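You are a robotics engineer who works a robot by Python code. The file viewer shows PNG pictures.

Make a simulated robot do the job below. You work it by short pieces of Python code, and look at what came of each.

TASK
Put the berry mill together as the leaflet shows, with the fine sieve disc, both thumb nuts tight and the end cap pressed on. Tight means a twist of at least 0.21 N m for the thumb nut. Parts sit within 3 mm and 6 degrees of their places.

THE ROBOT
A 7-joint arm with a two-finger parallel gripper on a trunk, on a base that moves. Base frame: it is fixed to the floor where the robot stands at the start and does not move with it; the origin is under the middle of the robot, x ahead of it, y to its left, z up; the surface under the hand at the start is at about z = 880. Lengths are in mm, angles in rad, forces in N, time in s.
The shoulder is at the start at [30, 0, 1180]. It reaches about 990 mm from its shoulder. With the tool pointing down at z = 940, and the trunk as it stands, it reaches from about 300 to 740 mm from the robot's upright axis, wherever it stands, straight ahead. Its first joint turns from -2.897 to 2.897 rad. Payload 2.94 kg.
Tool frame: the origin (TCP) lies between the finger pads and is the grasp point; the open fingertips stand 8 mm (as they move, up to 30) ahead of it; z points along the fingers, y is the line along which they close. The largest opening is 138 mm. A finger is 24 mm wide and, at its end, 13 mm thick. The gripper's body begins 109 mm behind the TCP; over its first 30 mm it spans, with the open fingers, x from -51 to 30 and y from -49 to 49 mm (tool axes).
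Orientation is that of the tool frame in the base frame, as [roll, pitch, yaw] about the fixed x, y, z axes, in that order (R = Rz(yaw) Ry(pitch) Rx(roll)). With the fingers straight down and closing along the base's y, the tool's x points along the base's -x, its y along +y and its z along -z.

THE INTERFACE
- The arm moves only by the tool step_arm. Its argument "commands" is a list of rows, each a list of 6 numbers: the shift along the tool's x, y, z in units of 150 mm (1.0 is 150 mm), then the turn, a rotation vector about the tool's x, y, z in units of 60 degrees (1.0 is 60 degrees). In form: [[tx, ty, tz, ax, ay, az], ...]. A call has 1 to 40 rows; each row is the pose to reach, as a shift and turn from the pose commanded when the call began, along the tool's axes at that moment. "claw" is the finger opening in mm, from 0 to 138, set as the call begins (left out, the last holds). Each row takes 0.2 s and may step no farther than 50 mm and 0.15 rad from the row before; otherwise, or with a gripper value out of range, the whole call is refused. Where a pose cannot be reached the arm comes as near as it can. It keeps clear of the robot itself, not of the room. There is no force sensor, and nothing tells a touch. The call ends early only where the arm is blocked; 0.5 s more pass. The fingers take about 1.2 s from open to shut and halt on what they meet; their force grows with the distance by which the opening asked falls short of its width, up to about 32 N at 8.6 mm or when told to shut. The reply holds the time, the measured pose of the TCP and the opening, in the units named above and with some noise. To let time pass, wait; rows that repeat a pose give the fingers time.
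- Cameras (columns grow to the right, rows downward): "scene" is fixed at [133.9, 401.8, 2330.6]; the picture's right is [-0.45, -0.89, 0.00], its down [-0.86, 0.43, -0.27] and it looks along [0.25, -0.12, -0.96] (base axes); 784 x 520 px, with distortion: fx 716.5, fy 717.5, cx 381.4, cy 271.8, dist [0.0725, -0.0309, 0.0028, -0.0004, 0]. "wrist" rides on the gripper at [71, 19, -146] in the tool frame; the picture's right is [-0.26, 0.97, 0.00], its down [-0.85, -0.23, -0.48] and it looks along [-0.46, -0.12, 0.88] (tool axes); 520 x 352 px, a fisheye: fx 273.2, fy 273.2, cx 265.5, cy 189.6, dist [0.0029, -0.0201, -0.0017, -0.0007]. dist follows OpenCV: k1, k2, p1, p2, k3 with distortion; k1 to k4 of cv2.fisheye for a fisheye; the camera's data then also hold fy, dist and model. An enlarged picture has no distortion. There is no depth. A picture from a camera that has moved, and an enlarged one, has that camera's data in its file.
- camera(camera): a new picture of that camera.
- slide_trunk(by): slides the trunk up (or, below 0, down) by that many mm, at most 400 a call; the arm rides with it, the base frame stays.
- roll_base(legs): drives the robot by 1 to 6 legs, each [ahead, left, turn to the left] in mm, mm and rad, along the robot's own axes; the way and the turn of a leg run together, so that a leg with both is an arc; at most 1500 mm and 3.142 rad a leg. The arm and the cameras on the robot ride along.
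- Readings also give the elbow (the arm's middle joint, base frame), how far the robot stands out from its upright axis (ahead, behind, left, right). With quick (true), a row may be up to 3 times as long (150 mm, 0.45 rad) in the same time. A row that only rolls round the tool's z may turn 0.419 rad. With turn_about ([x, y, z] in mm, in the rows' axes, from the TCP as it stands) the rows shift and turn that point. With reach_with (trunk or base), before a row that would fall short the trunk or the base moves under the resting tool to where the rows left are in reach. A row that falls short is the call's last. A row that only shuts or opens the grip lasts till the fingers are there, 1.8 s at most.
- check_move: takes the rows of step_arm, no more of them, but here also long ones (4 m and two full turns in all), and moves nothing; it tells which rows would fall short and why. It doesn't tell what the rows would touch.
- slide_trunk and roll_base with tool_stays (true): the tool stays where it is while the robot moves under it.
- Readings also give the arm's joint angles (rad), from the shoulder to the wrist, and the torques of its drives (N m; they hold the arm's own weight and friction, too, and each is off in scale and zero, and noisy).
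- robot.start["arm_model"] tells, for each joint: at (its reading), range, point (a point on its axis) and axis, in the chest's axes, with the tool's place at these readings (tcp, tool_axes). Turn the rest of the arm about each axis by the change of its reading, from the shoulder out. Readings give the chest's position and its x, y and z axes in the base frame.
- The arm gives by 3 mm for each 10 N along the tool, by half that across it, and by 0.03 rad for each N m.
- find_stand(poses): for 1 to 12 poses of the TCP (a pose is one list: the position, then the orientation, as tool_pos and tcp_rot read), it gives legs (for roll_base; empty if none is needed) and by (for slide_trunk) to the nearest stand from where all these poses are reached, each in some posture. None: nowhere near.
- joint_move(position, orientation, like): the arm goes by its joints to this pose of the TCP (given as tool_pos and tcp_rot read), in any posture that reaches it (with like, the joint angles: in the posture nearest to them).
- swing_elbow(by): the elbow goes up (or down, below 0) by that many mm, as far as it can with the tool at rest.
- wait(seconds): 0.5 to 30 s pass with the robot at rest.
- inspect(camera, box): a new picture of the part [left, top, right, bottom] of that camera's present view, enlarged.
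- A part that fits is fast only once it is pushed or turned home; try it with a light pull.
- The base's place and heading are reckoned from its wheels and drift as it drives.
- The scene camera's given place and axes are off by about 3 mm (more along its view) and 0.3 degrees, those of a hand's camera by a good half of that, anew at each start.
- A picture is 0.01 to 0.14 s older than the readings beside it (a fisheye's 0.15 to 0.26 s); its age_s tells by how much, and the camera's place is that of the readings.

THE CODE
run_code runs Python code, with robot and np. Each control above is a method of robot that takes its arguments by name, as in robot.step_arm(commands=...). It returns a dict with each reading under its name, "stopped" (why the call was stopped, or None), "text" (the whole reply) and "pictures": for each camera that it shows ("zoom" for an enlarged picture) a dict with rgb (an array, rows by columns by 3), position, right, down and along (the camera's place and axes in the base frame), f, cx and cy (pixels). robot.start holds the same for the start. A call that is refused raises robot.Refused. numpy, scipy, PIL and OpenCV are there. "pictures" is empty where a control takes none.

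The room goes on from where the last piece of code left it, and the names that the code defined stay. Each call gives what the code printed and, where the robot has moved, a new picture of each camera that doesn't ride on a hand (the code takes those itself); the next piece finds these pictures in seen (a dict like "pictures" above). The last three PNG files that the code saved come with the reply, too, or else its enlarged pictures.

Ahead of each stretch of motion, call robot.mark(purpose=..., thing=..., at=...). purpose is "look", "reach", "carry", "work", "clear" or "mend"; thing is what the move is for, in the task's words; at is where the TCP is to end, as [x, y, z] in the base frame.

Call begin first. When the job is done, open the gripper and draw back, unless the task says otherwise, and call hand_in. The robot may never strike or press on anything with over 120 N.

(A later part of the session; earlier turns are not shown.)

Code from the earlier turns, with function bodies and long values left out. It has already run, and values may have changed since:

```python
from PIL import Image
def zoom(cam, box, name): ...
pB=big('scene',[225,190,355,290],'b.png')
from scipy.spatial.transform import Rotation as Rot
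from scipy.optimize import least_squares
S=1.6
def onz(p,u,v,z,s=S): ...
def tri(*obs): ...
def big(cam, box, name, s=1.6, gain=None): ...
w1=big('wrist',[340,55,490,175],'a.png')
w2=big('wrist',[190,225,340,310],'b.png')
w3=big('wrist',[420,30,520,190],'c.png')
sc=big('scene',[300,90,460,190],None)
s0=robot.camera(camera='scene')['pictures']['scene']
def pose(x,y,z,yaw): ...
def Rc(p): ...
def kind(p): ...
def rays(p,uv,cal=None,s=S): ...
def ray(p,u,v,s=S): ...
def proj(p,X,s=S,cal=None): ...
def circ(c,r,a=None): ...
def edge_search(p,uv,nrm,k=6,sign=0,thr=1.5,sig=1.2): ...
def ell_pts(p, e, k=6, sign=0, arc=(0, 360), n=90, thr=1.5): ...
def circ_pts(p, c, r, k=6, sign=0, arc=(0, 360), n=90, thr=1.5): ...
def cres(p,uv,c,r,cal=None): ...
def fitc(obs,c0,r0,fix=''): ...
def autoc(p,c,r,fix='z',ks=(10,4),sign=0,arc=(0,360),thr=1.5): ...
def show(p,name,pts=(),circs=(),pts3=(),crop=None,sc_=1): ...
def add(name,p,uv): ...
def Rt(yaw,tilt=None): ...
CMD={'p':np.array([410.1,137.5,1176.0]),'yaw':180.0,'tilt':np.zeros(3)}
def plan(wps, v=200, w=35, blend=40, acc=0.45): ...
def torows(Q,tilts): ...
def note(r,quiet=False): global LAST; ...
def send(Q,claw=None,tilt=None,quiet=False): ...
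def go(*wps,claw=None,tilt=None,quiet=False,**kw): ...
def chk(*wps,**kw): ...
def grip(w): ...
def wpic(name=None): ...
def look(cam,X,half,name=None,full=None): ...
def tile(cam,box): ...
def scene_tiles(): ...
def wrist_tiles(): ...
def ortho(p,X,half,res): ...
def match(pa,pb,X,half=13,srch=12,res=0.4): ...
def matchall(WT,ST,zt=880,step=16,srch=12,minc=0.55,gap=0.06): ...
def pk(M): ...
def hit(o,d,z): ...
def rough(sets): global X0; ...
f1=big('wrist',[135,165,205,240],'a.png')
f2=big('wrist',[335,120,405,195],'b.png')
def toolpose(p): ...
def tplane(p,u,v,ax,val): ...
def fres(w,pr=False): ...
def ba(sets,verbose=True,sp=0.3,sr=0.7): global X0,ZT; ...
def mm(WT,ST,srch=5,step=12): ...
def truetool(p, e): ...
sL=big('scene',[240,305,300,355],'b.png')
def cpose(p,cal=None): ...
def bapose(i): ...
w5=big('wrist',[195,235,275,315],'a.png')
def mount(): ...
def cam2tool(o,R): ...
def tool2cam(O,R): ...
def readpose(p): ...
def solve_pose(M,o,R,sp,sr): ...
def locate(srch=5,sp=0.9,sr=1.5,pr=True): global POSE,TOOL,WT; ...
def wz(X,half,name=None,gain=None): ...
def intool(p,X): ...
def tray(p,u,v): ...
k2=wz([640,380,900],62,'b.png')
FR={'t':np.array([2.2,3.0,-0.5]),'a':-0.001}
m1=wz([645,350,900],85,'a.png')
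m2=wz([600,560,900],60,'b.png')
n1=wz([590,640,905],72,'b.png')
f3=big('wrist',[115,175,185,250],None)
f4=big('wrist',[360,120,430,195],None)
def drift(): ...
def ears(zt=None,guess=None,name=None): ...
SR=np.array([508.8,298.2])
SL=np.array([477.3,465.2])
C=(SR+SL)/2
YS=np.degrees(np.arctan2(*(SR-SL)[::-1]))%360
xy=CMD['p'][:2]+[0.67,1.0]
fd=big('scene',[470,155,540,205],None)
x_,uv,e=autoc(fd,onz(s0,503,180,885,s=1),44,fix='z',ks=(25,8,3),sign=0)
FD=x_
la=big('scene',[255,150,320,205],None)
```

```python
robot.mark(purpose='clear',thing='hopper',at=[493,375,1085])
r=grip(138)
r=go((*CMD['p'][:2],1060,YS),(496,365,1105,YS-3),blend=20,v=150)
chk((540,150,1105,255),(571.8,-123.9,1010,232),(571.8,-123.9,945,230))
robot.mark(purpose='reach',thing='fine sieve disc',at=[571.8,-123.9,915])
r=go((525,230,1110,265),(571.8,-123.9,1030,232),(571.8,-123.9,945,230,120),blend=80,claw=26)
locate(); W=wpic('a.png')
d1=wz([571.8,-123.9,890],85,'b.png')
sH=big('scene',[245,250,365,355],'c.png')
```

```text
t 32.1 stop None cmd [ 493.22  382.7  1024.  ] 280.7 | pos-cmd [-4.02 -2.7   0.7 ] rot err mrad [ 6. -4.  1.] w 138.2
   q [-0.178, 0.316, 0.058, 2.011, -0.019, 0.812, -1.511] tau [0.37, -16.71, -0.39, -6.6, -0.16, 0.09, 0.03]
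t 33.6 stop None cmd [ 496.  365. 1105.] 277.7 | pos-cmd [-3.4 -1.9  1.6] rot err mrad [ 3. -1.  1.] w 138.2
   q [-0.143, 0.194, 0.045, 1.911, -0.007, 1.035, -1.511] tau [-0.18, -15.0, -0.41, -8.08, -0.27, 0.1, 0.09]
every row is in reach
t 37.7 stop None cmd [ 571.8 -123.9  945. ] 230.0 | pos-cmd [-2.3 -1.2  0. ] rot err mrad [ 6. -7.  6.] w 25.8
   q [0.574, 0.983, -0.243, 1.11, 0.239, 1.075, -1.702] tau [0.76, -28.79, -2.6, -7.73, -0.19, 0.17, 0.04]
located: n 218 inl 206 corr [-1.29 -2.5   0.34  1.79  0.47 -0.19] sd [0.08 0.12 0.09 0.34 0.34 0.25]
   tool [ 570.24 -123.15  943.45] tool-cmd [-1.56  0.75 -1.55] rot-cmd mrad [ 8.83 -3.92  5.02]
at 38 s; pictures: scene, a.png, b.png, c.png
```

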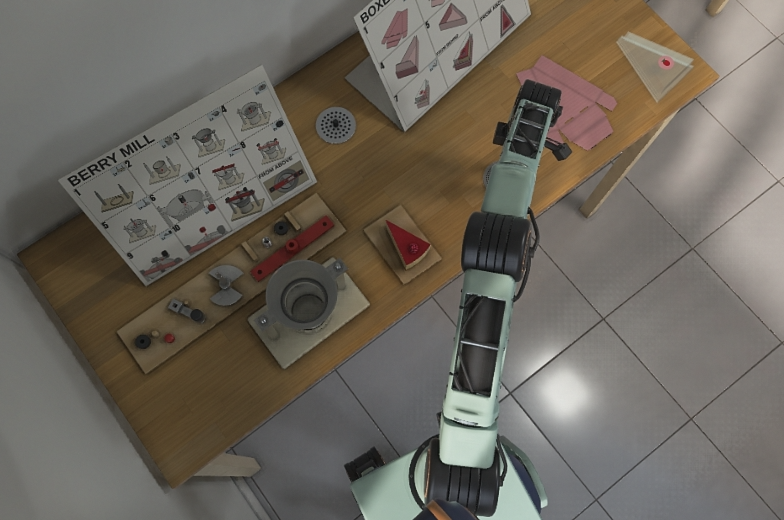

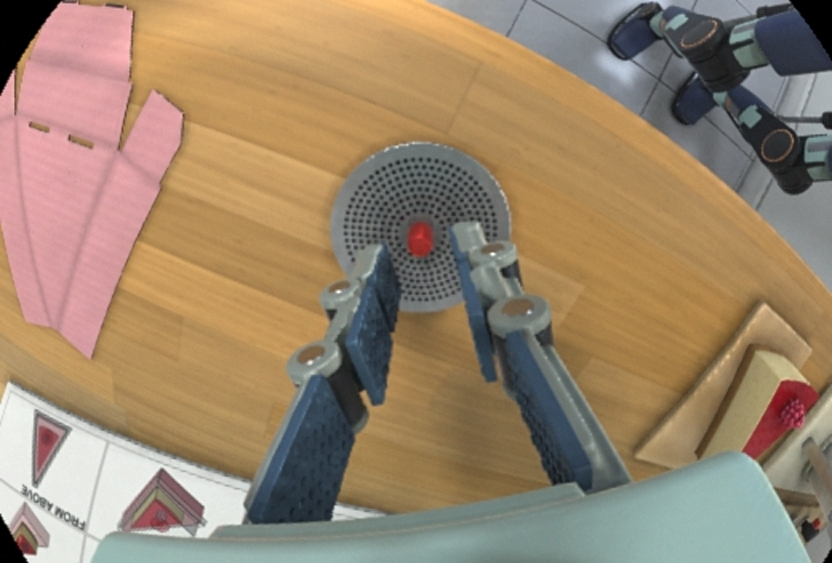

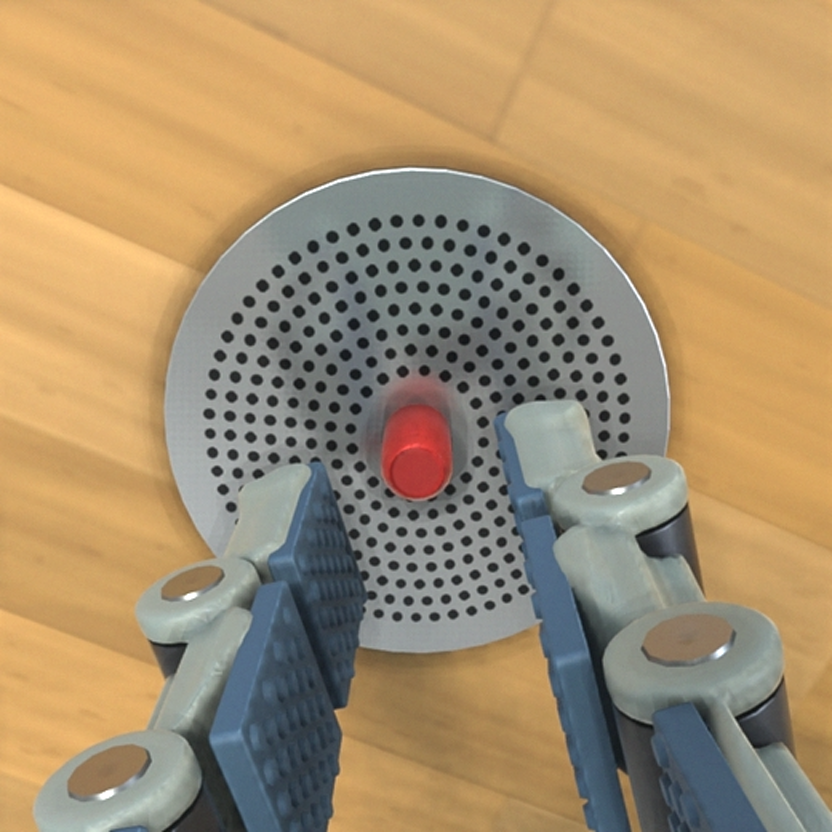

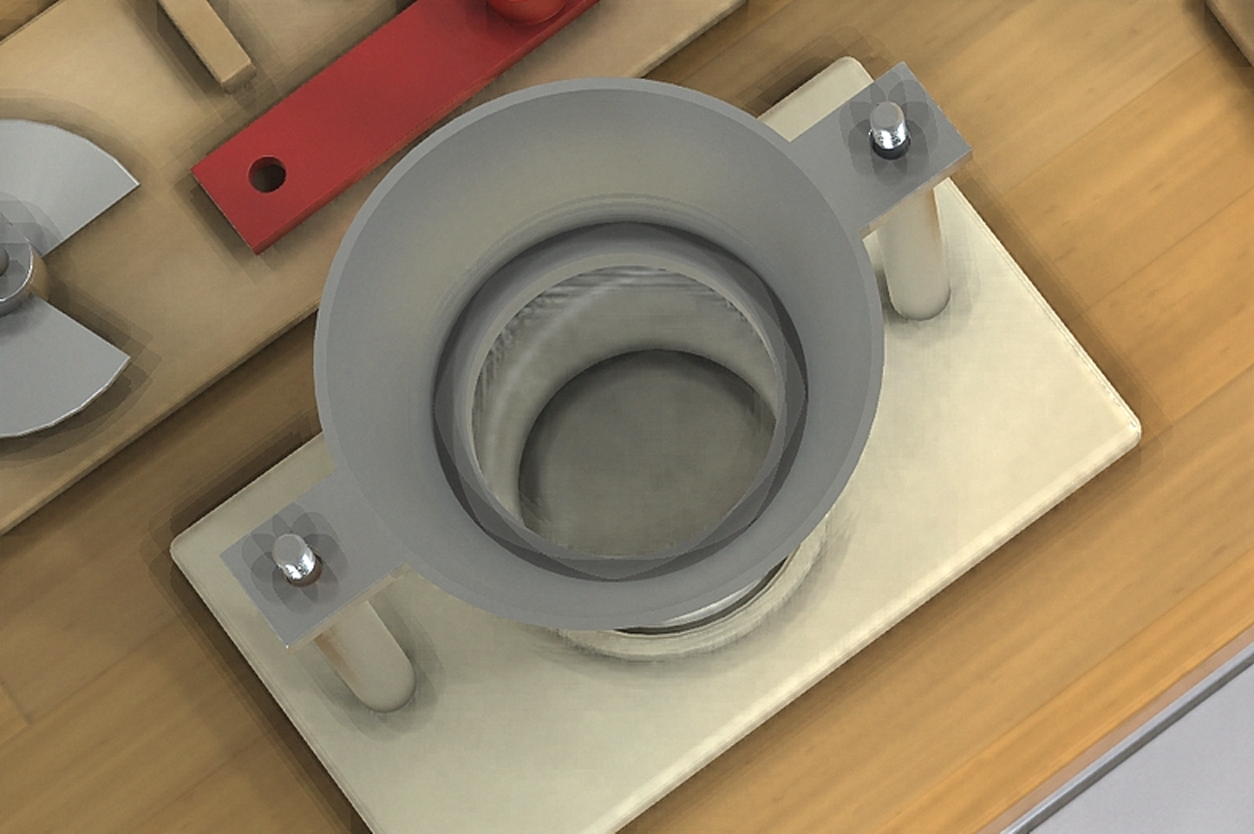

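```python
uD=circ_pts(d1,FD[:3],44.7,k=5,arc=(150,375))
uF=circ_pts(fd,FD[:3],44.7,k=3)
print('disc',fitc([(fd,uF),(d1,uD)],FD[:3],44.7))
print('pin top',tri((fd,627,345),(d1,416,472)))
f5=big('wrist',[215,140,275,215],'a.png'); f5['pose']=POSE
for nm,uv in (('tip+',(322,461)),('tip-',(367,597))):
    print(nm,tplane(d1,*uv,0,12 if '+' in nm else -12),tplane(d1,*uv,1,-12.9))
print('+y tip+',tplane(d1,496,416,0,12))
x_,uv,e=autoc(sH,[*C,1036.5],67,fix='r',ks=(5,2.5),sign=0); print('hopper rim',x_,e)
x_,uv,e=autoc(sH,[*C,1036.5],67,fix='z',ks=(5,2.5),sign=0); print('hopper rim',x_,e)
x_,uv,e=autoc(sH,[*C,983.5],38,fix='z',ks=(5,2.5),sign=0); print('ledge',x_,e)
print(onz(sH,887,117,1058.9),onz(sH,290,548,1058.9))
```

```text
disc (array([ 571.93, -124.13,  884.45,   44.8 ]), 0.066, 146)
pin top (array([ 572.07, -124.17,  902.24]), [0.06, 0.06])
tip+ [ 12.   -13.06  23.26] [ 12.28 -12.9   22.43]
tip- [-12.   -13.32  24.32] [-10.97 -12.9   22.16]
+y tip+ [12.   13.53 23.2 ]
hopper rim [ 494.13  381.63 1036.81   67.  ] 0.033
hopper rim [ 494.21  381.62 1036.5    67.02] 0.033
ledge [494.22 381.7  983.5   38.01] 0.064
[ 508.41  298.1  1058.9 ] [ 477.35  464.71 1058.9 ]
at 38 s; pictures: a.png
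```

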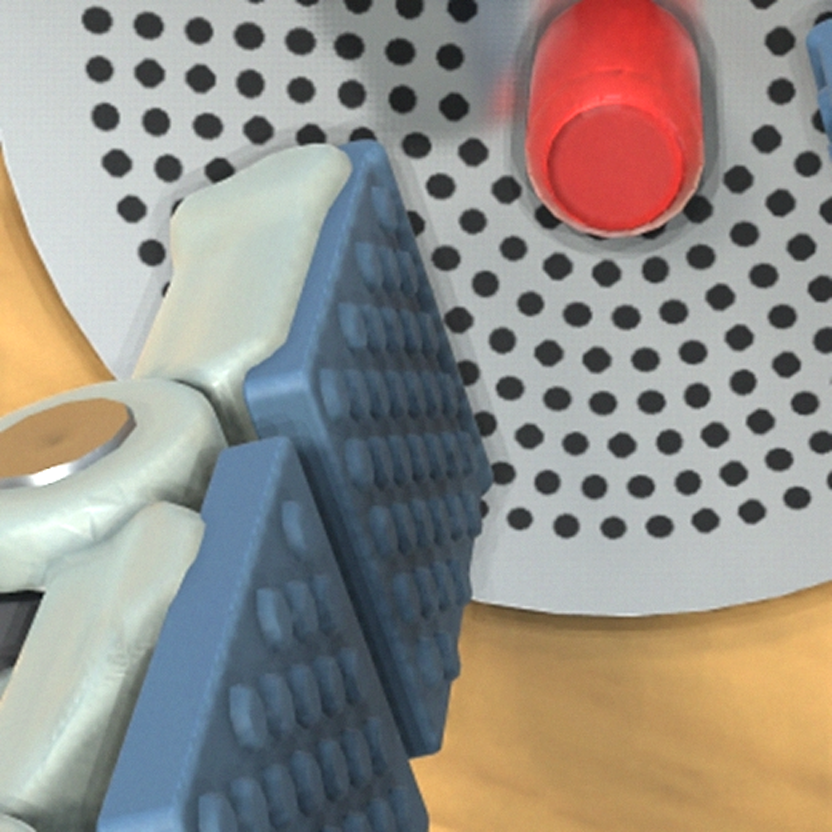

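```python
FG=[(112.0,f1,[(551,111),(697,428)],f2,[(144,180),(186,531)]),
    (138.1,f3,[(542,137),(699,435)],f4,[(145,211),(169,556)]),
    (25.8,f5,[(382,141),(494,487)],d1,[(496,416)])]
def camdir(p,uv):
    uv=(np.array(uv,float)+0.5)/S-0.5; return np.array([(uv[0]-p['cx'])/p['f'],(uv[1]-p['cy'])/p['f'],1])
pm0,Rm0=mount()
def ffit(v):
    pm=np.array([v[0],v[1],pm0[2]]); Rm=Rot.from_rotvec(v[2:5]/1000).as_matrix()@Rm0; h,d=v[5:7]; out=[]
    for i,(w,pa,ua,pb,ub) in enumerate(FG):
        for sy,p,uvs in((-1,pa,ua),(1,pb,ub)):
            for sx,uv in zip((1,-1),uvs):
                X=np.array([sx*h,sy*(w+d)/2,v[7+i]]); c=(X-pm)@Rm; q=camdir(p,uv)
                out+=list((c[:2]/c[2]-q[:2])*c[2]/0.12)
    return np.r_[out,v[2:4]/1.0,v[4]/1.5,(h-12)/0.4,(d-0.5)/1,(v[0]-71)/1.5]
s=least_squares(ffit,np.r_[pm0[:2],0,0,0,12,0,14,4,25]); sd=np.sqrt(np.diag(np.linalg.inv(s.jac.T@s.jac)))
print(pm0); print(s.x); print(sd); print(s.fun)
```

```text
[  68.63   19.25 -144.23]
[70.04 19.41 -0.4   0.28 -1.14 12.26  1.02 16.19  5.24 26.4 ]
[0.19 0.2  0.95 0.98 0.72 0.04 0.18 0.31 0.26 0.4 ]
[-0.37 -0.27  0.99 -1.31  0.52 -0.01  1.26  1.1   0.47  0.45  1.29  0.57  0.32  0.39  0.53 -0.93 -2.13 -0.85 -0.6  -0.62 -2.26  1.53 -0.4   0.28 -0.76  0.65
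  0.52 -0.64]
at 38 s; pictures: none, as the robot has not moved
```

```python
MP=np.array([s.x[0],s.x[1],pm0[2]]); MR=Rot.from_rotvec(s.x[2:5]/1000).as_matrix()@Rm0
def mount(): return MP,MR
def tipz(w): return -39.76+np.sqrt(66.5**2-(w/2-19.99)**2)
TOOL=cam2tool(*POSE); dp,dy,e=drift(); print(dp,dy,e*1000)
T=np.array([572.0,-124.15,915.5])-dp
robot.mark(purpose='reach',thing='fine sieve disc',at=[float(v) for v in T])
r=go((T[0],T[1],932,230),(*T,230,40),v=80,blend=4)
W=wpic(); 
r=grip(4)
locate(); d2=wz([572,-124,890],95,'a.png')
x_,uv,e=autoc(d2,[572,-124.15,884.45],44.8,fix='zr',ks=(8,3),arc=(170,365)); print('disc',x_,e,intool(d2,x_[:3])); DT=intool(d2,x_[:3])
```

```text
[-0.41  1.65 -1.51] 0.22199636722317387 [ 8.79 -4.4   3.87]
t 38.9 stop None cmd [ 572.41 -125.8   917.01] 230.0 | pos-cmd [-0.81 -1.5  -1.71] rot err mrad [ 6. -7.  6.] w 25.8
   q [0.581, 1.03, -0.232, 1.1, 0.241, 1.037, -1.703] tau [0.24, -30.28, -2.51, -7.76, -0.18, -0.11, 0.09]
t 40.0 stop None cmd [ 572.41 -125.8   917.01] 230.0 | pos-cmd [-2.01 -1.   -0.51] rot err mrad [ 6. -7.  6.] w 12.0
   q [0.581, 1.03, -0.232, 1.1, 0.241, 1.037, -1.703] tau [0.13, -29.82, -2.47, -7.86, -0.15, 0.06, 0.11]
located: n 186 inl 168 corr [-0.55 -2.2   0.39  1.84  0.29  0.52] sd [0.07 0.14 0.11 0.48 0.39 0.29]
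   tool [ 573.01 -124.94  915.92] tool-cmd [ 0.59  0.87 -1.09] rot-cmd mrad [ 7.12 -5.24  4.76]
disc [ 573.   -124.84  884.45   44.8 ] 0.072 [ 0.21  0.05 31.47]
at 40 s; pictures: scene, a.png
```

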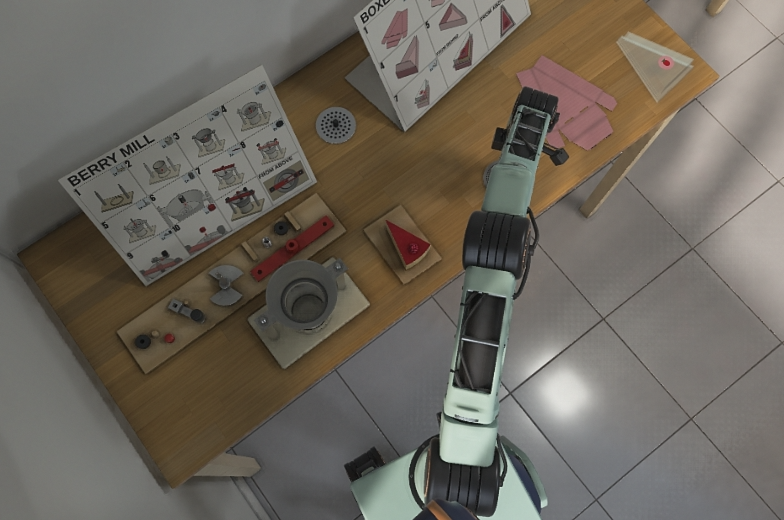

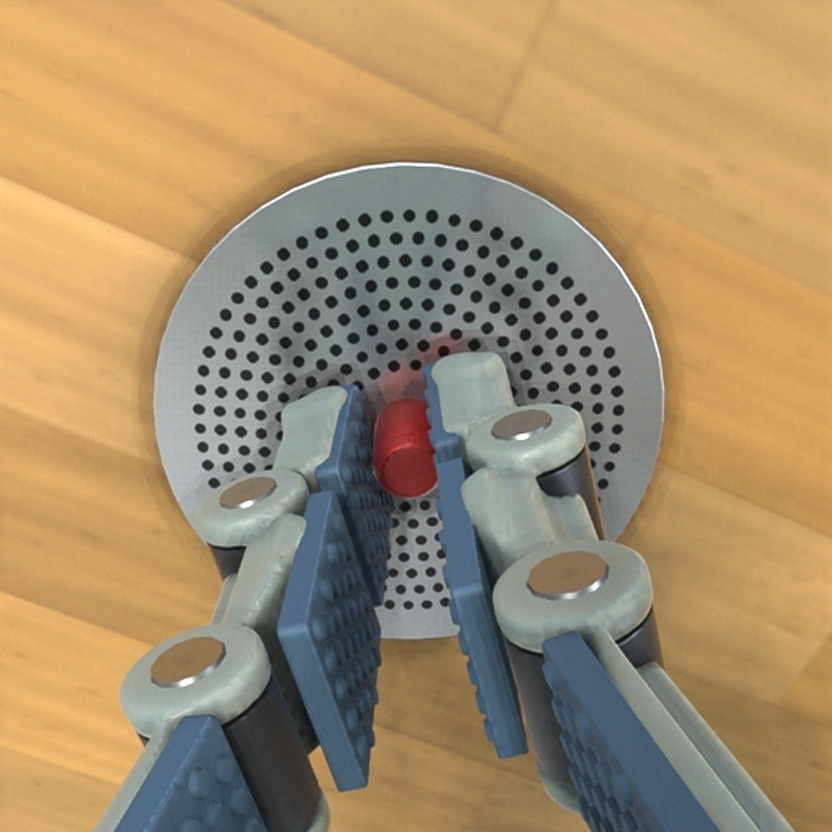

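```python
H=np.array([494.2,381.65])
robot.mark(purpose='carry',thing='fine sieve disc',at=[494.2,381.7,1017])
r=go((572,-125,1010,230),(520,200,1120,228),(*H,1120,225),(*H,1029,225,110),blend=60)
locate(); W=wpic('a.png'); d3=wz([*H,1000],125,'b.png')
g=TOOL[0]+TOOL[1]@DT
x_,uv,e=autoc(d3,g,44.8,fix='r',ks=(5,2.5),arc=(170,365),sign=-1); print('disc',x_,e,intool(d3,x_[:3]))
x_,uv,e=autoc(d3,[*H,1036.6],67,fix='zr',ks=(5,2.5),arc=(150,390)); print('rim',x_,e)
```

```text
t 44.7 stop None cmd [ 494.2   381.65 1029.  ] 225.0 | pos-cmd [-3.6  -1.75  0.4 ] rot err mrad [ 5. -2.  7.] w 12.0
   q [-0.321, 0.311, -0.113, 2.005, 0.054, 0.826, -0.611] tau [0.45, -17.99, -0.81, -6.37, -0.13, -0.19, 0.01]
located: n 478 inl 429 corr [ 0.94 -1.82  1.38  0.72  0.59  0.92] sd [0.05 0.05 0.03 0.09 0.15 0.05]
   tool [ 495.36  381.92 1029.32] tool-cmd [1.16 0.27 0.32] rot-cmd mrad [ 6.5  -1.44  3.07]
disc [494.95 381.87 998.78  44.8 ] 0.049 [ 0.5   0.14 30.54]
rim [ 494.15  381.75 1036.6    67.  ] 0.042
at 45 s; pictures: scene, a.png, b.png
```

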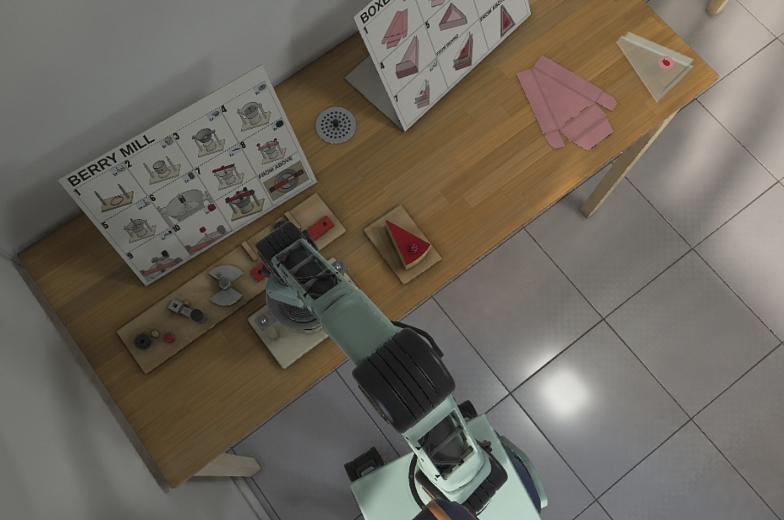

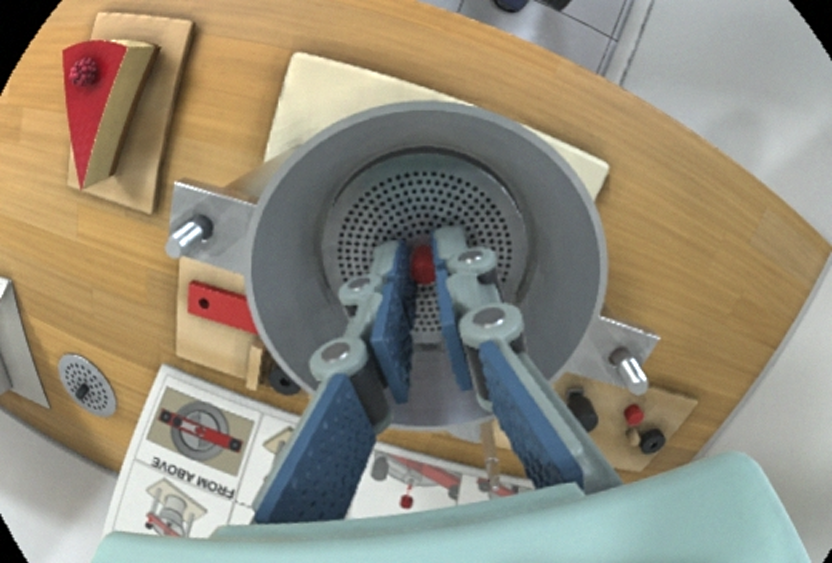

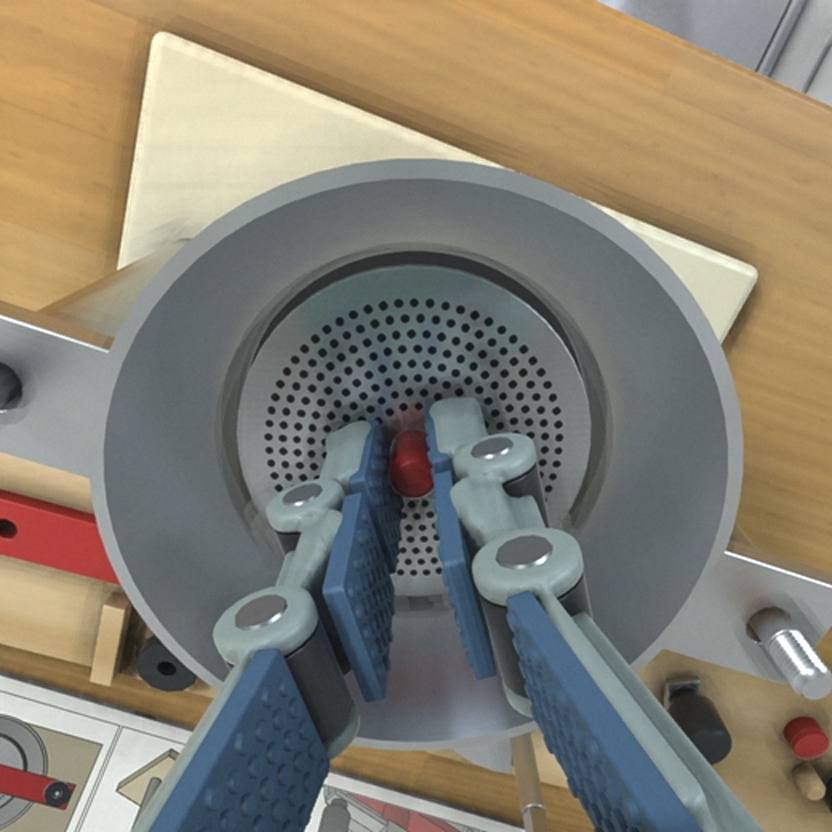

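```python
xy=CMD['p'][:2]+[-0.9,-0.25]
robot.mark(purpose='carry',thing='fine sieve disc',at=[494.2,381.7,1017])
r=go((*xy,1025,225),(*xy,1016.7,225),v=22,blend=2)
locate(); d4=wz([*H,1000],105,'a.png')
g=TOOL[0]+TOOL[1]@DT
x_,uv,e=autoc(d4,g,44.8,fix='zr',ks=(5,2.5),arc=(170,365),sign=-1); print('disc',x_,e,intool(d4,x_[:3]))
ro=big('scene',[195,255,255,312],'b.png')
```

```text
t 45.9 stop None cmd [ 493.3  381.4 1016.7] 225.0 | pos-cmd [-2.4 -1.   1.3] rot err mrad [ 5. -2.  7.] w 12.0
   q [-0.319, 0.33, -0.11, 2.016, 0.058, 0.794, -0.613] tau [0.03, -18.05, -1.08, -5.92, -0.13, -0.17, 0.03]
located: n 475 inl 423 corr [-0.2  -1.46  0.5   0.95 -1.7  -0.4 ] sd [0.06 0.05 0.03 0.09 0.17 0.06]
   tool [ 494.95  382.2  1018.84] tool-cmd [1.65 0.8  2.14] rot-cmd mrad [ 6.5  -3.13  3.19]
disc [494.56 382.13 987.37  44.8 ] 0.043 [ 0.54  0.16 31.47]
at 46 s; pictures: scene, a.png, b.png
```

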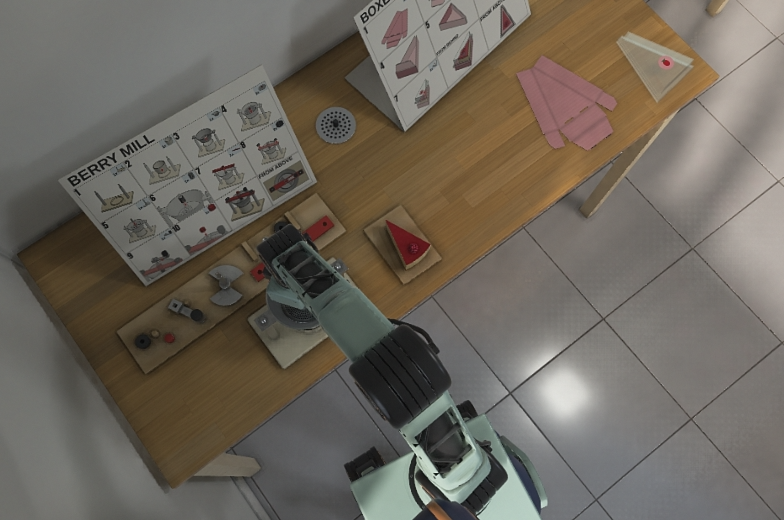

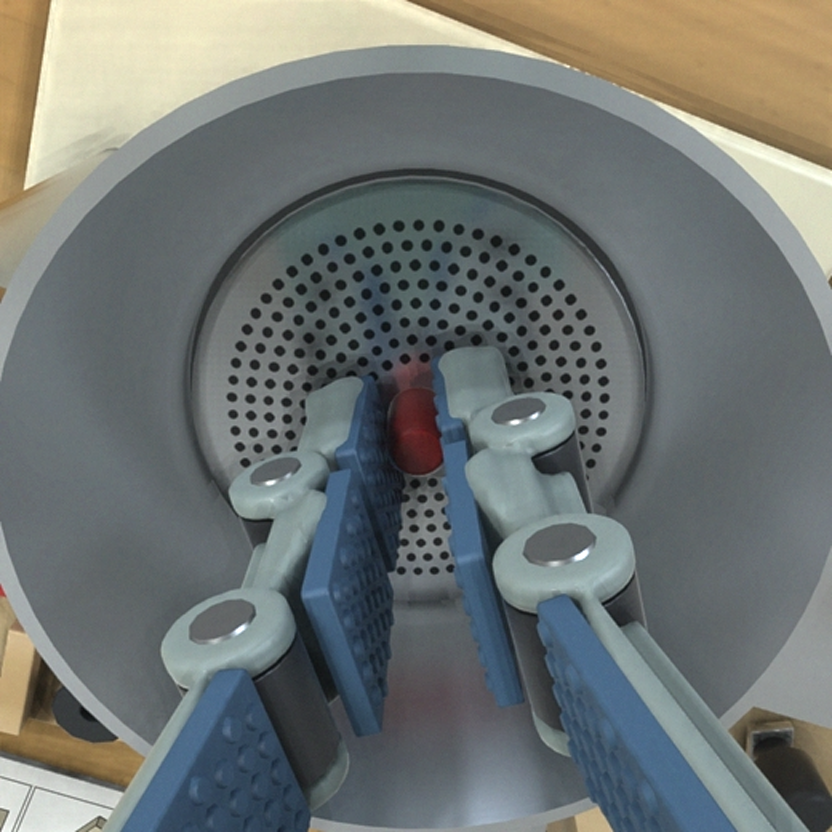

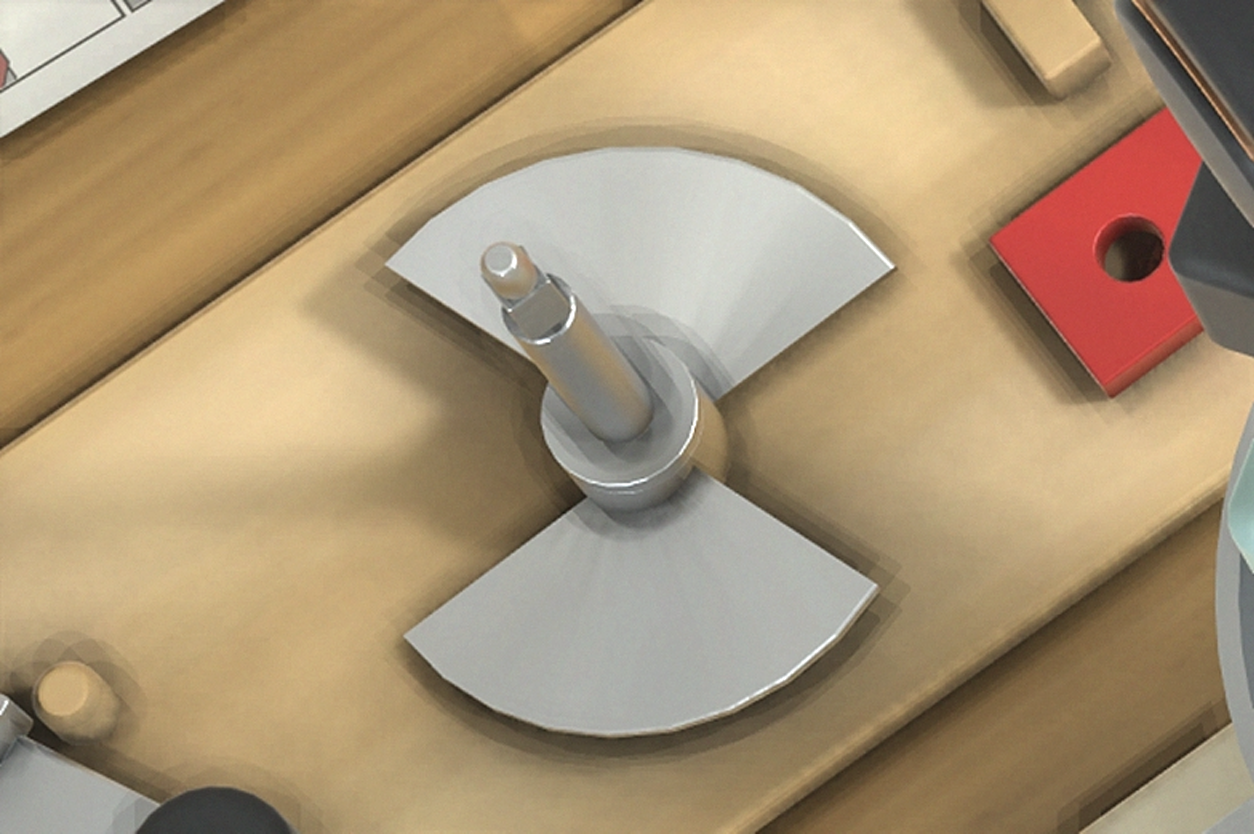

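```python
hubS=ell_pts(ro,[(541,412),(698,412),(619,486),(565,466),(675,466),(660,345),(570,355)],k=4,arc=(-60,200))
hubW=ell_pts(w5,[(40,660),(135,660),(88,630),(60,638),(118,640),(88,694),(120,686)],k=4,arc=(140,400))
hub=fitc([(ro,hubS),(w5,hubW)],(620,511,920),11); print('hub top',hub)
print('tip',tri((ro,502,260),(w1,699,752)),onz(ro,502,260,986))
print('blade A corner',tri((ro,878,587),(w5,236,562)),'blade B corner',tri((ro,404,637),(w5,175,697),(n1,433,112),(m2,439,291)))
print('B1',tri((ro,894,266),(w5,34,465)))
for z in (892,):
    a=onz(ro,894,266,z); b=onz(ro,404,637,z); print(a,b,(a+b)/2,np.degrees(np.arctan2(*(a-b)[1::-1]))%360,np.linalg.norm(a-b))
```

```text
hub top (array([619.83, 510.34, 913.89,  10.96]), 0.071, 137)
tip (array([620.14, 510.19, 989.34]), [0.14, 0.14]) [621.48 510.41 986.  ]
blade A corner (array([582.8 , 488.8 , 905.47]), [0.1, 0.1]) blade B corner (array([610.63, 552.25, 892.07]), [0.09, 0.11, 0.08, 0.04])
B1 (array([629.12, 468.51, 892.8 ]), [0.02, 0.02])
[629.37 468.55 892.  ] [610.6  552.33 892.  ] [619.98 510.44 892.  ] 282.63136615092833 85.85710242176918
at 46 s; pictures: none, as the robot has not moved
```

```python
CMD['tilt']=np.array([5.0,-2.5,0])/1000; CMD['yaw']+=0.12; CMD['p']=CMD['p']+[1.1,0.3,0.4]
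FR['t']=np.array([2.8,1.0,0.2])
robot.mark(purpose='clear',thing='fine sieve disc',at=[494,382,1110])
r=grip(30)
RO=np.array([620.0,510.35])
robot.mark(purpose='reach',thing='rotor',at=[620,510.4,961])
r=go((*CMD['p'][:2],1115,225),(*RO,1100,222),(*RO,1022,220,120),blend=40,tilt=[0,0,0])
locate(); W=wpic('a.png'); r1=wz([*RO,935],95,'b.png')
sD=big('scene',[260,255,350,340],'c.png')
```

```text
t 46.7 stop None cmd [ 494.4  381.7 1017.1] 225.1 | pos-cmd [-3.5 -1.3  0.9] rot err mrad [-0.  0.  5.] w 30.0
   q [-0.319, 0.33, -0.11, 2.016, 0.058, 0.794, -0.613] tau [0.45, -17.2, -1.1, -6.62, -0.17, -0.08, 0.01]
t 49.4 stop None cmd [ 620.    510.35 1022.  ] 220.0 | pos-cmd [-3.9  -1.95 -0.8 ] rot err mrad [4. 3. 5.] w 30.0
   q [-0.431, 0.707, -0.058, 1.367, 0.047, 1.072, -0.337] tau [-0.09, -26.34, -1.08, -7.55, -0.22, -0.1, 0.07]
located: n 450 inl 372 corr [ 1.69  0.44  3.39  1.2  -0.04 -0.02] sd [0.06 0.06 0.02 0.1  0.17 0.05]
   tool [ 620.29  510.93 1024.25] tool-cmd [0.29 0.58 2.25] rot-cmd mrad [3.28 3.55 1.9 ]
at 49 s; pictures: scene, a.png, b.png, c.png
```

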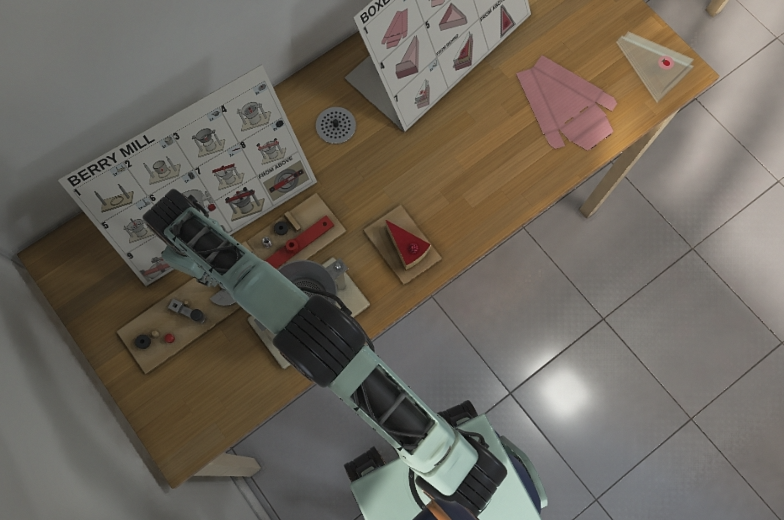

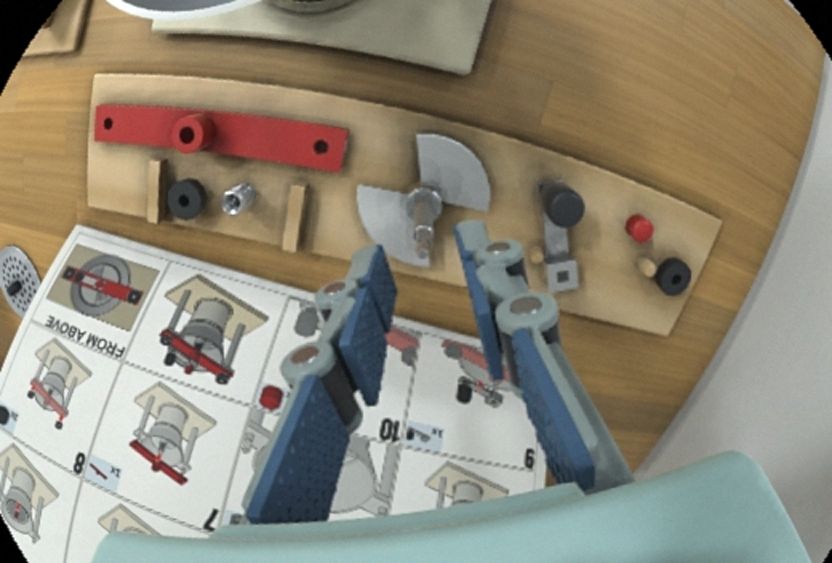

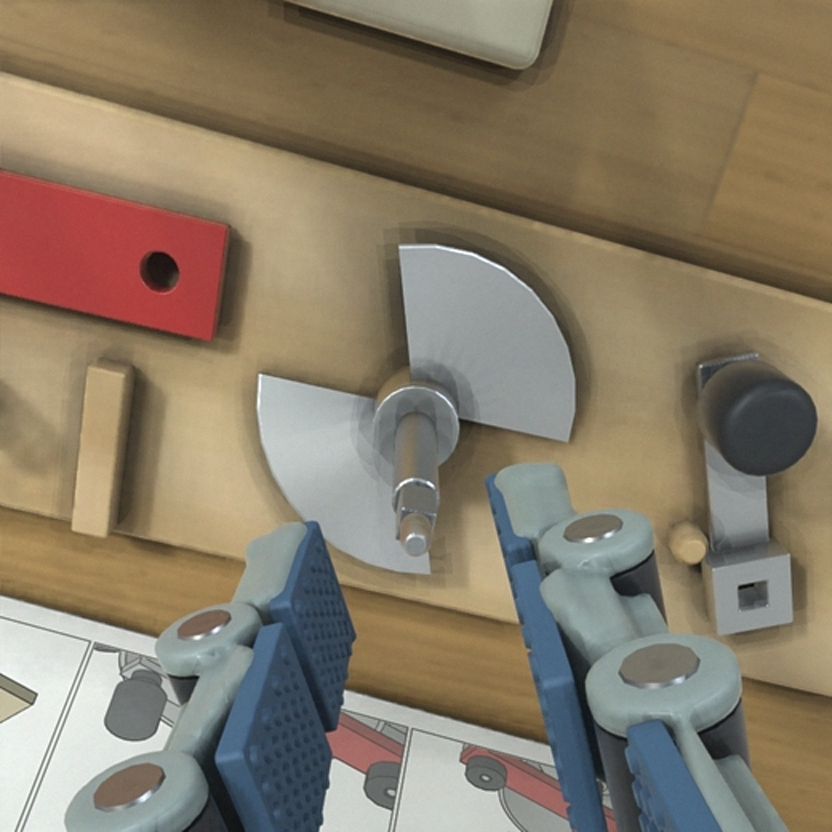

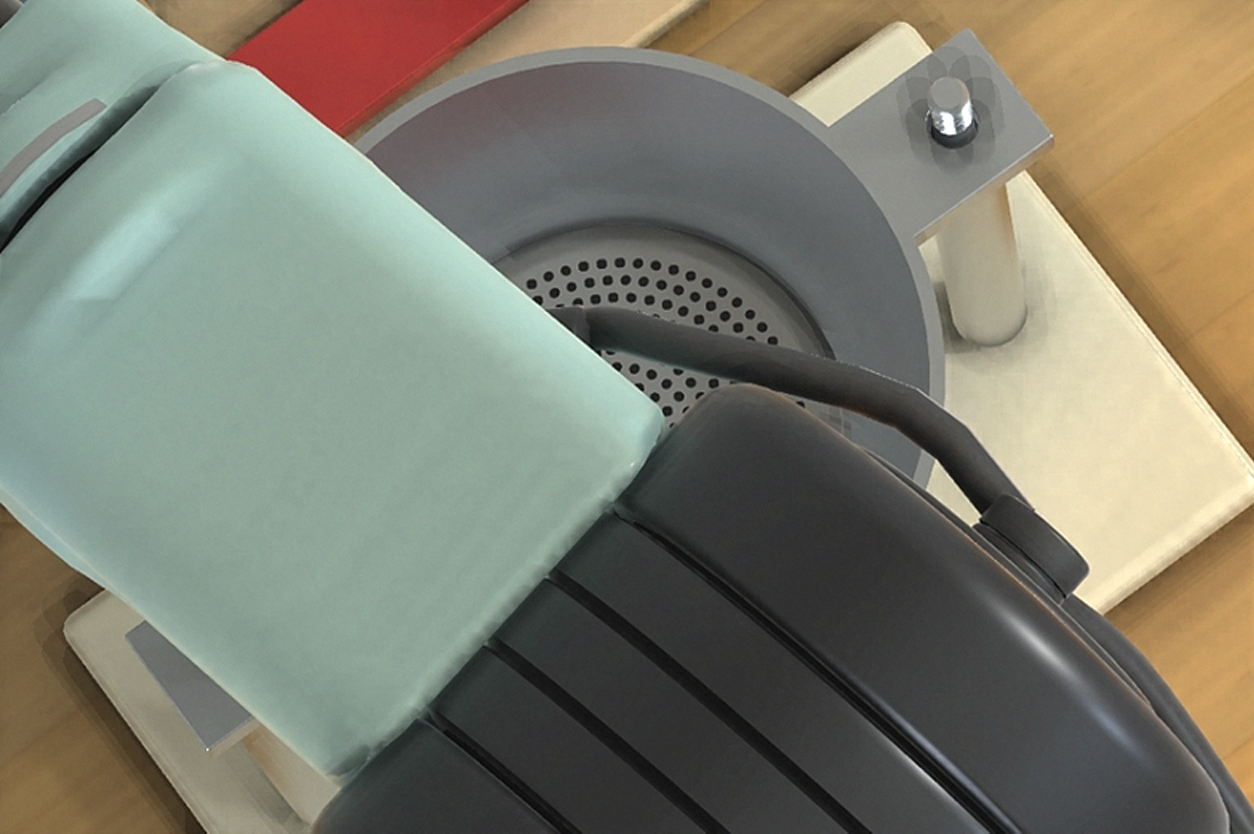

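```python
r2=wz([*RO,965],36,'a.png'); t1=wz([600,630,905],62,'b.png'); t2=wz([660,375,905],45,'c.png')
print('tip pred',proj(r1,[620.1,510.2,989.3]),'tri',tri((ro,502,260),(w1,699,752),(r1,414,543)))
hubR=circ_pts(r2,hub[0][:3],10.96,k=8,arc=(150,390)); print('hub',fitc([(ro,hubS),(w5,hubW),(r2,hubR)],hub[0][:3],11),fitc([(r2,hubR)],hub[0][:3],11,'z'))
print('B corners',tri((ro,404,637),(w5,175,697),(n1,433,112),(r1,570,442)),tri((ro,894,266),(w5,34,465),(r1,259,374)))
print('bridge hole L',tri((k2,620,673),(pB,374,683),(m1,747,715),(r1,159,271)))
```

```text
tip pred [[414.31 542.03]] tri (array([620.21, 510.21, 989.32]), [0.11, 0.17, 0.08])
hub (array([619.87, 510.34, 913.91,  10.94]), 0.062, 197) (array([619.95, 510.35, 913.89,  10.94]), 0.024, 60)
B corners (array([610.62, 552.47, 892.12]), [0.16, 0.18, 0.29, 0.55]) (array([629.18, 468.6 , 892.7 ]), [0.1, 0.01, 0.09])
bridge hole L (array([614.56, 437.33, 897.63]), [0.22, 0.04, 0.16, 0.11])
at 49 s; pictures: a.png, b.png, c.png
```

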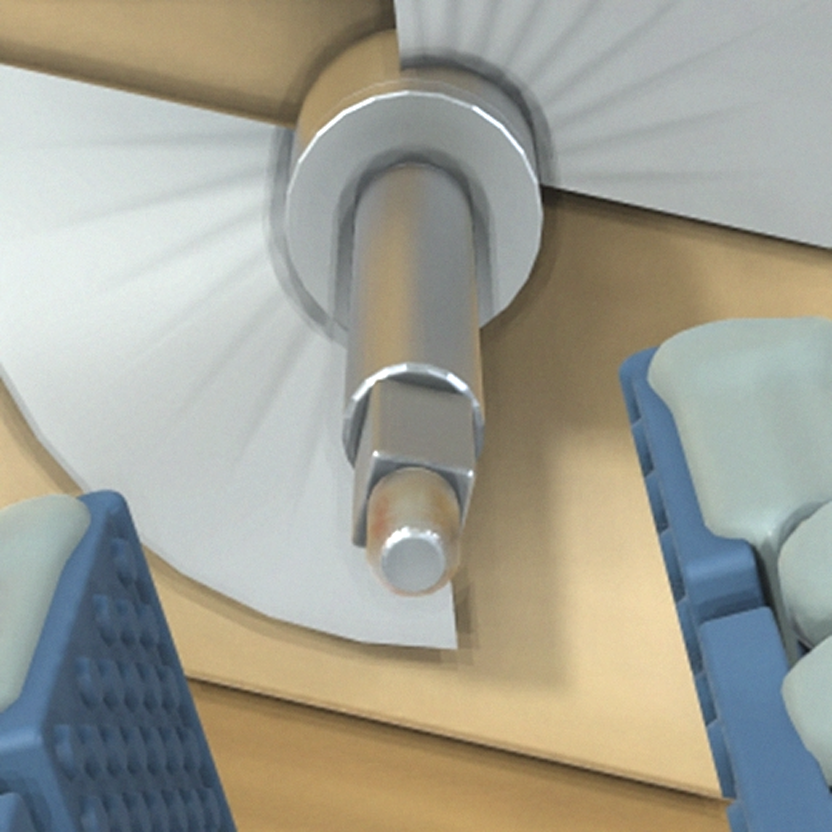

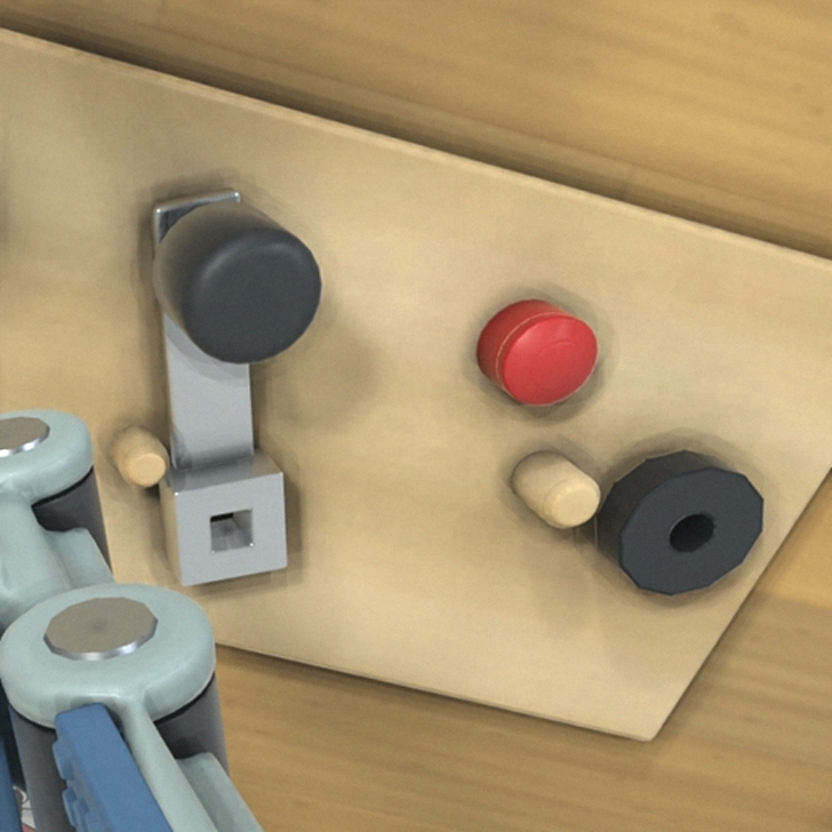

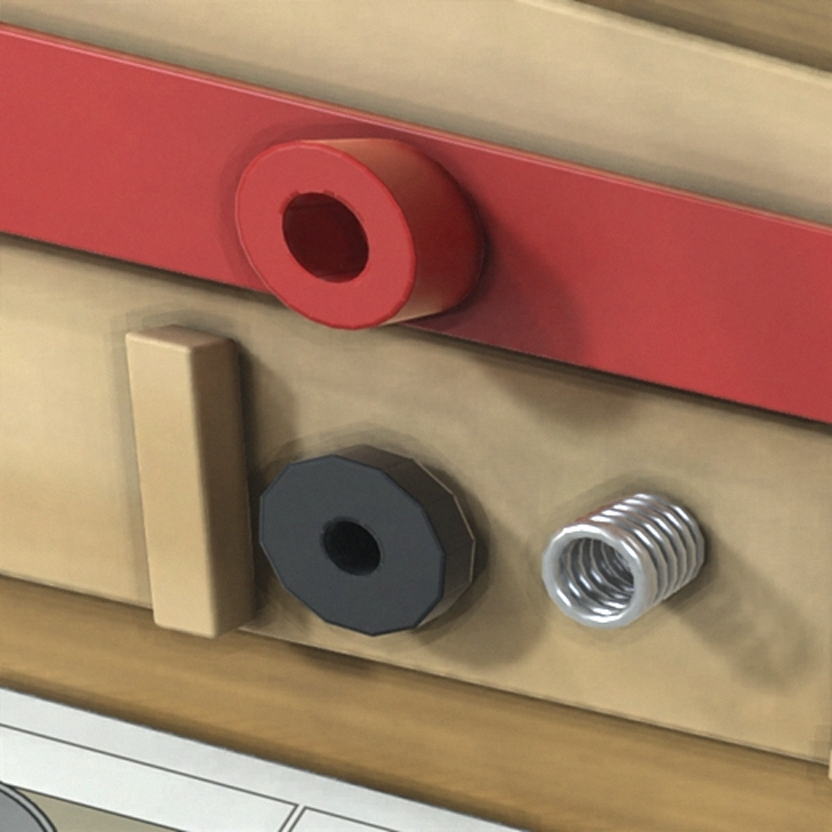

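```python
def onaxis(p,u,v,c):
    o,d=ray(p,u,v); t=((np.array(c)-o[:2])@d[:2])/(d[:2]@d[:2]); X=o+t*d; return X[2],np.linalg.norm(X[:2]-c)
sh=ell_pts(r2,[(343,425),(352,393),(375,372),(413,364),(455,376),(477,400),(484,425),(413,490)],k=3,arc=(185,355))
print('shaft end',fitc([(r2,sh)],(620,510.3,967),5,'xy'))
print('square top',onaxis(r2,(354+475)/2,(543+470)/2,[620.1,510.25]))
dp,dy,e=drift()
T=np.array([620.0,510.3,961.0])-dp
robot.mark(purpose='reach',thing='rotor',at=[float(v) for v in T])
r=go((T[0],T[1],1000,220),(*T,220,70),v=100,blend=4,tilt=[-0.002,-0.003,0])
r=grip(1.5)
locate(); r3=wz([*RO,925],75,'a.png')
x_,uv,e=autoc(r3,hub[0][:3],10.95,fix='zr',ks=(8,3),arc=(190,350)); print('hub',x_,e,intool(r3,x_[:3]))
print(proj(r3,[620.1,510.2,989.3]))
```

```text
shaft end (array([620.  , 510.3 , 967.17,   5.11]), 0.036, 42)
square top (np.float64(980.9372308891964), np.float64(0.2545151375011951))
t 51.1 stop None cmd [619.71 509.72 958.75] 220.0 | pos-cmd [-4.81 -2.02 -0.35] rot err mrad [ 1.  1. -5.] w 30.0
   q [-0.429, 0.787, -0.056, 1.415, 0.045, 0.937, -0.328] tau [0.32, -25.55, -0.64, -7.18, -0.19, -0.11, 0.06]
t 51.9 stop None cmd [619.71 509.72 958.75] 220.0 | pos-cmd [-4.81 -1.92 -0.65] rot err mrad [ 1.  1. -5.] w 10.0
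   q [-0.429, 0.789, -0.056, 1.415, 0.045, 0.935, -0.328] tau [0.56, -26.17, -0.59, -7.21, -0.31, -0.03, 0.06]
located: n 284 inl 257 corr [ 0.1  -0.32 -0.94  1.3   0.04  0.73] sd [0.05 0.05 0.02 0.09 0.15 0.07]
   tool [620.44 509.64 958.47] tool-cmd [ 0.73 -0.08 -0.28] rot-cmd mrad [ 1.4  -0.27 -6.19]
hub [620.26 509.88 913.89  10.95] 0.038 [ 0.08  0.41 44.58]
[[411.57 691.74]]
at 52 s; pictures: scene, a.png
```

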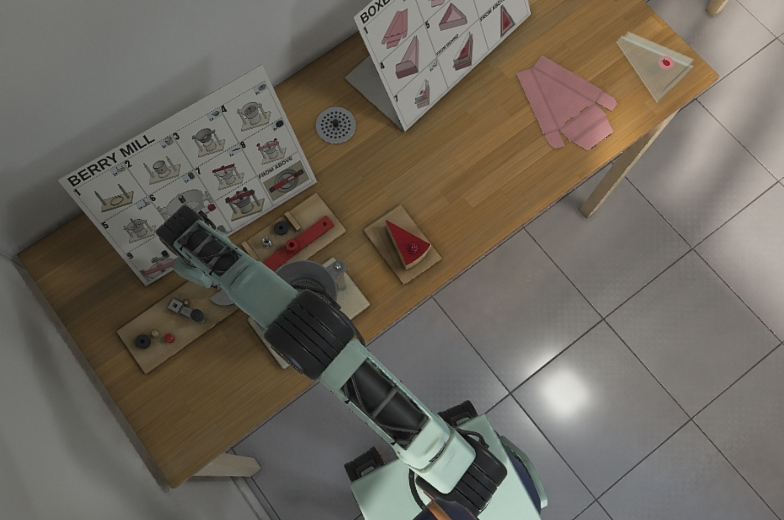

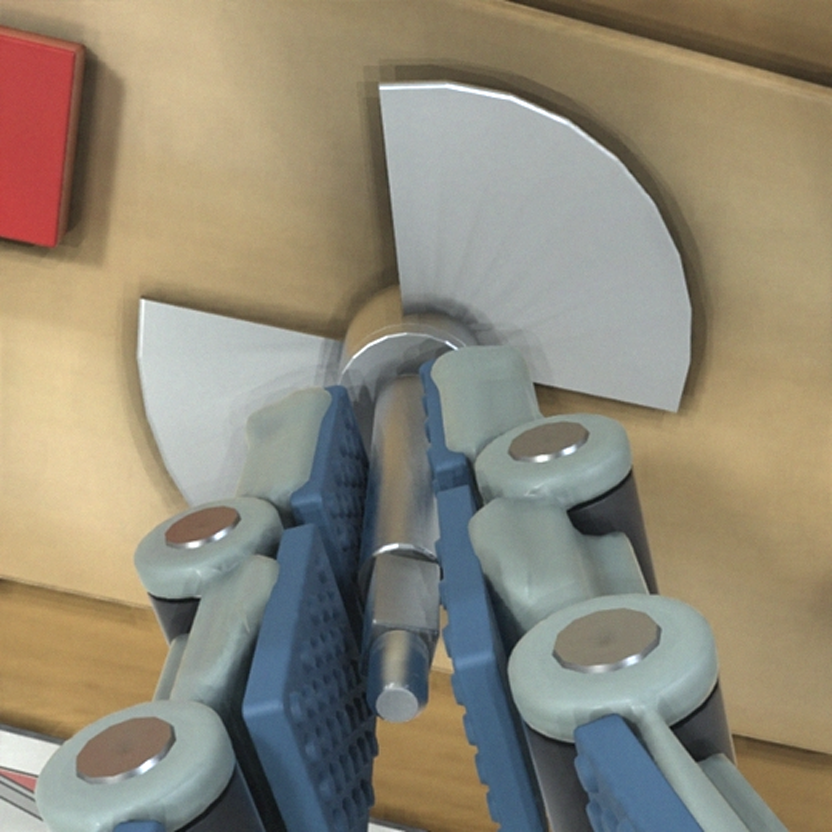

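```python
a=onz(r3,139,297,892.4); b=onz(r3,679,412,892.4); angB=np.degrees(np.arctan2(*(a-b)[1::-1]))%360; print('edge B',angB,(a+b)/2,'tip',tplane(r3,397,703,2,958.47-989.3))
ytrue=CMD['yaw']+drift()[1]; yw=ytrue+(YS-angB); print(ytrue,yw)
HT=intool(r3,x_[:3])
robot.mark(purpose='carry',thing='rotor',at=[494.4,381.9,1056])
r=go((620,510,1155,220),(494,381.7,1155,yw),(494,381.7,1081,yw,110),blend=45,v=180)
locate(); W=wpic('a.png'); r4=wz([*H,1000],72,'b.png')
```

```text
edge B 282.02914431165726 [619.98 510.48 892.4 ] tip [ -1.04  -1.12 -30.83]
219.64559956851008 218.298242205216
t 55.2 stop None cmd [ 494.   381.7 1081. ] 218.3 | pos-cmd [-4.4 -2.1 -0.1] rot err mrad [3. 1. 3.] w 10.0
   q [-0.337, 0.229, -0.124, 1.943, 0.033, 0.97, -0.471] tau [0.25, -17.41, -0.62, -7.27, -0.17, -0.06, 0.09]
located: n 673 inl 578 corr [ 0.59  0.28  3.26  2.37  3.62 -1.09] sd [0.05 0.04 0.03 0.05 0.13 0.04]
   tool [ 494.24  381.84 1083.93] tool-cmd [0.24 0.14 2.93] rot-cmd mrad [2.46 3.73 0.36]
at 55 s; pictures: scene, a.png, b.png
```

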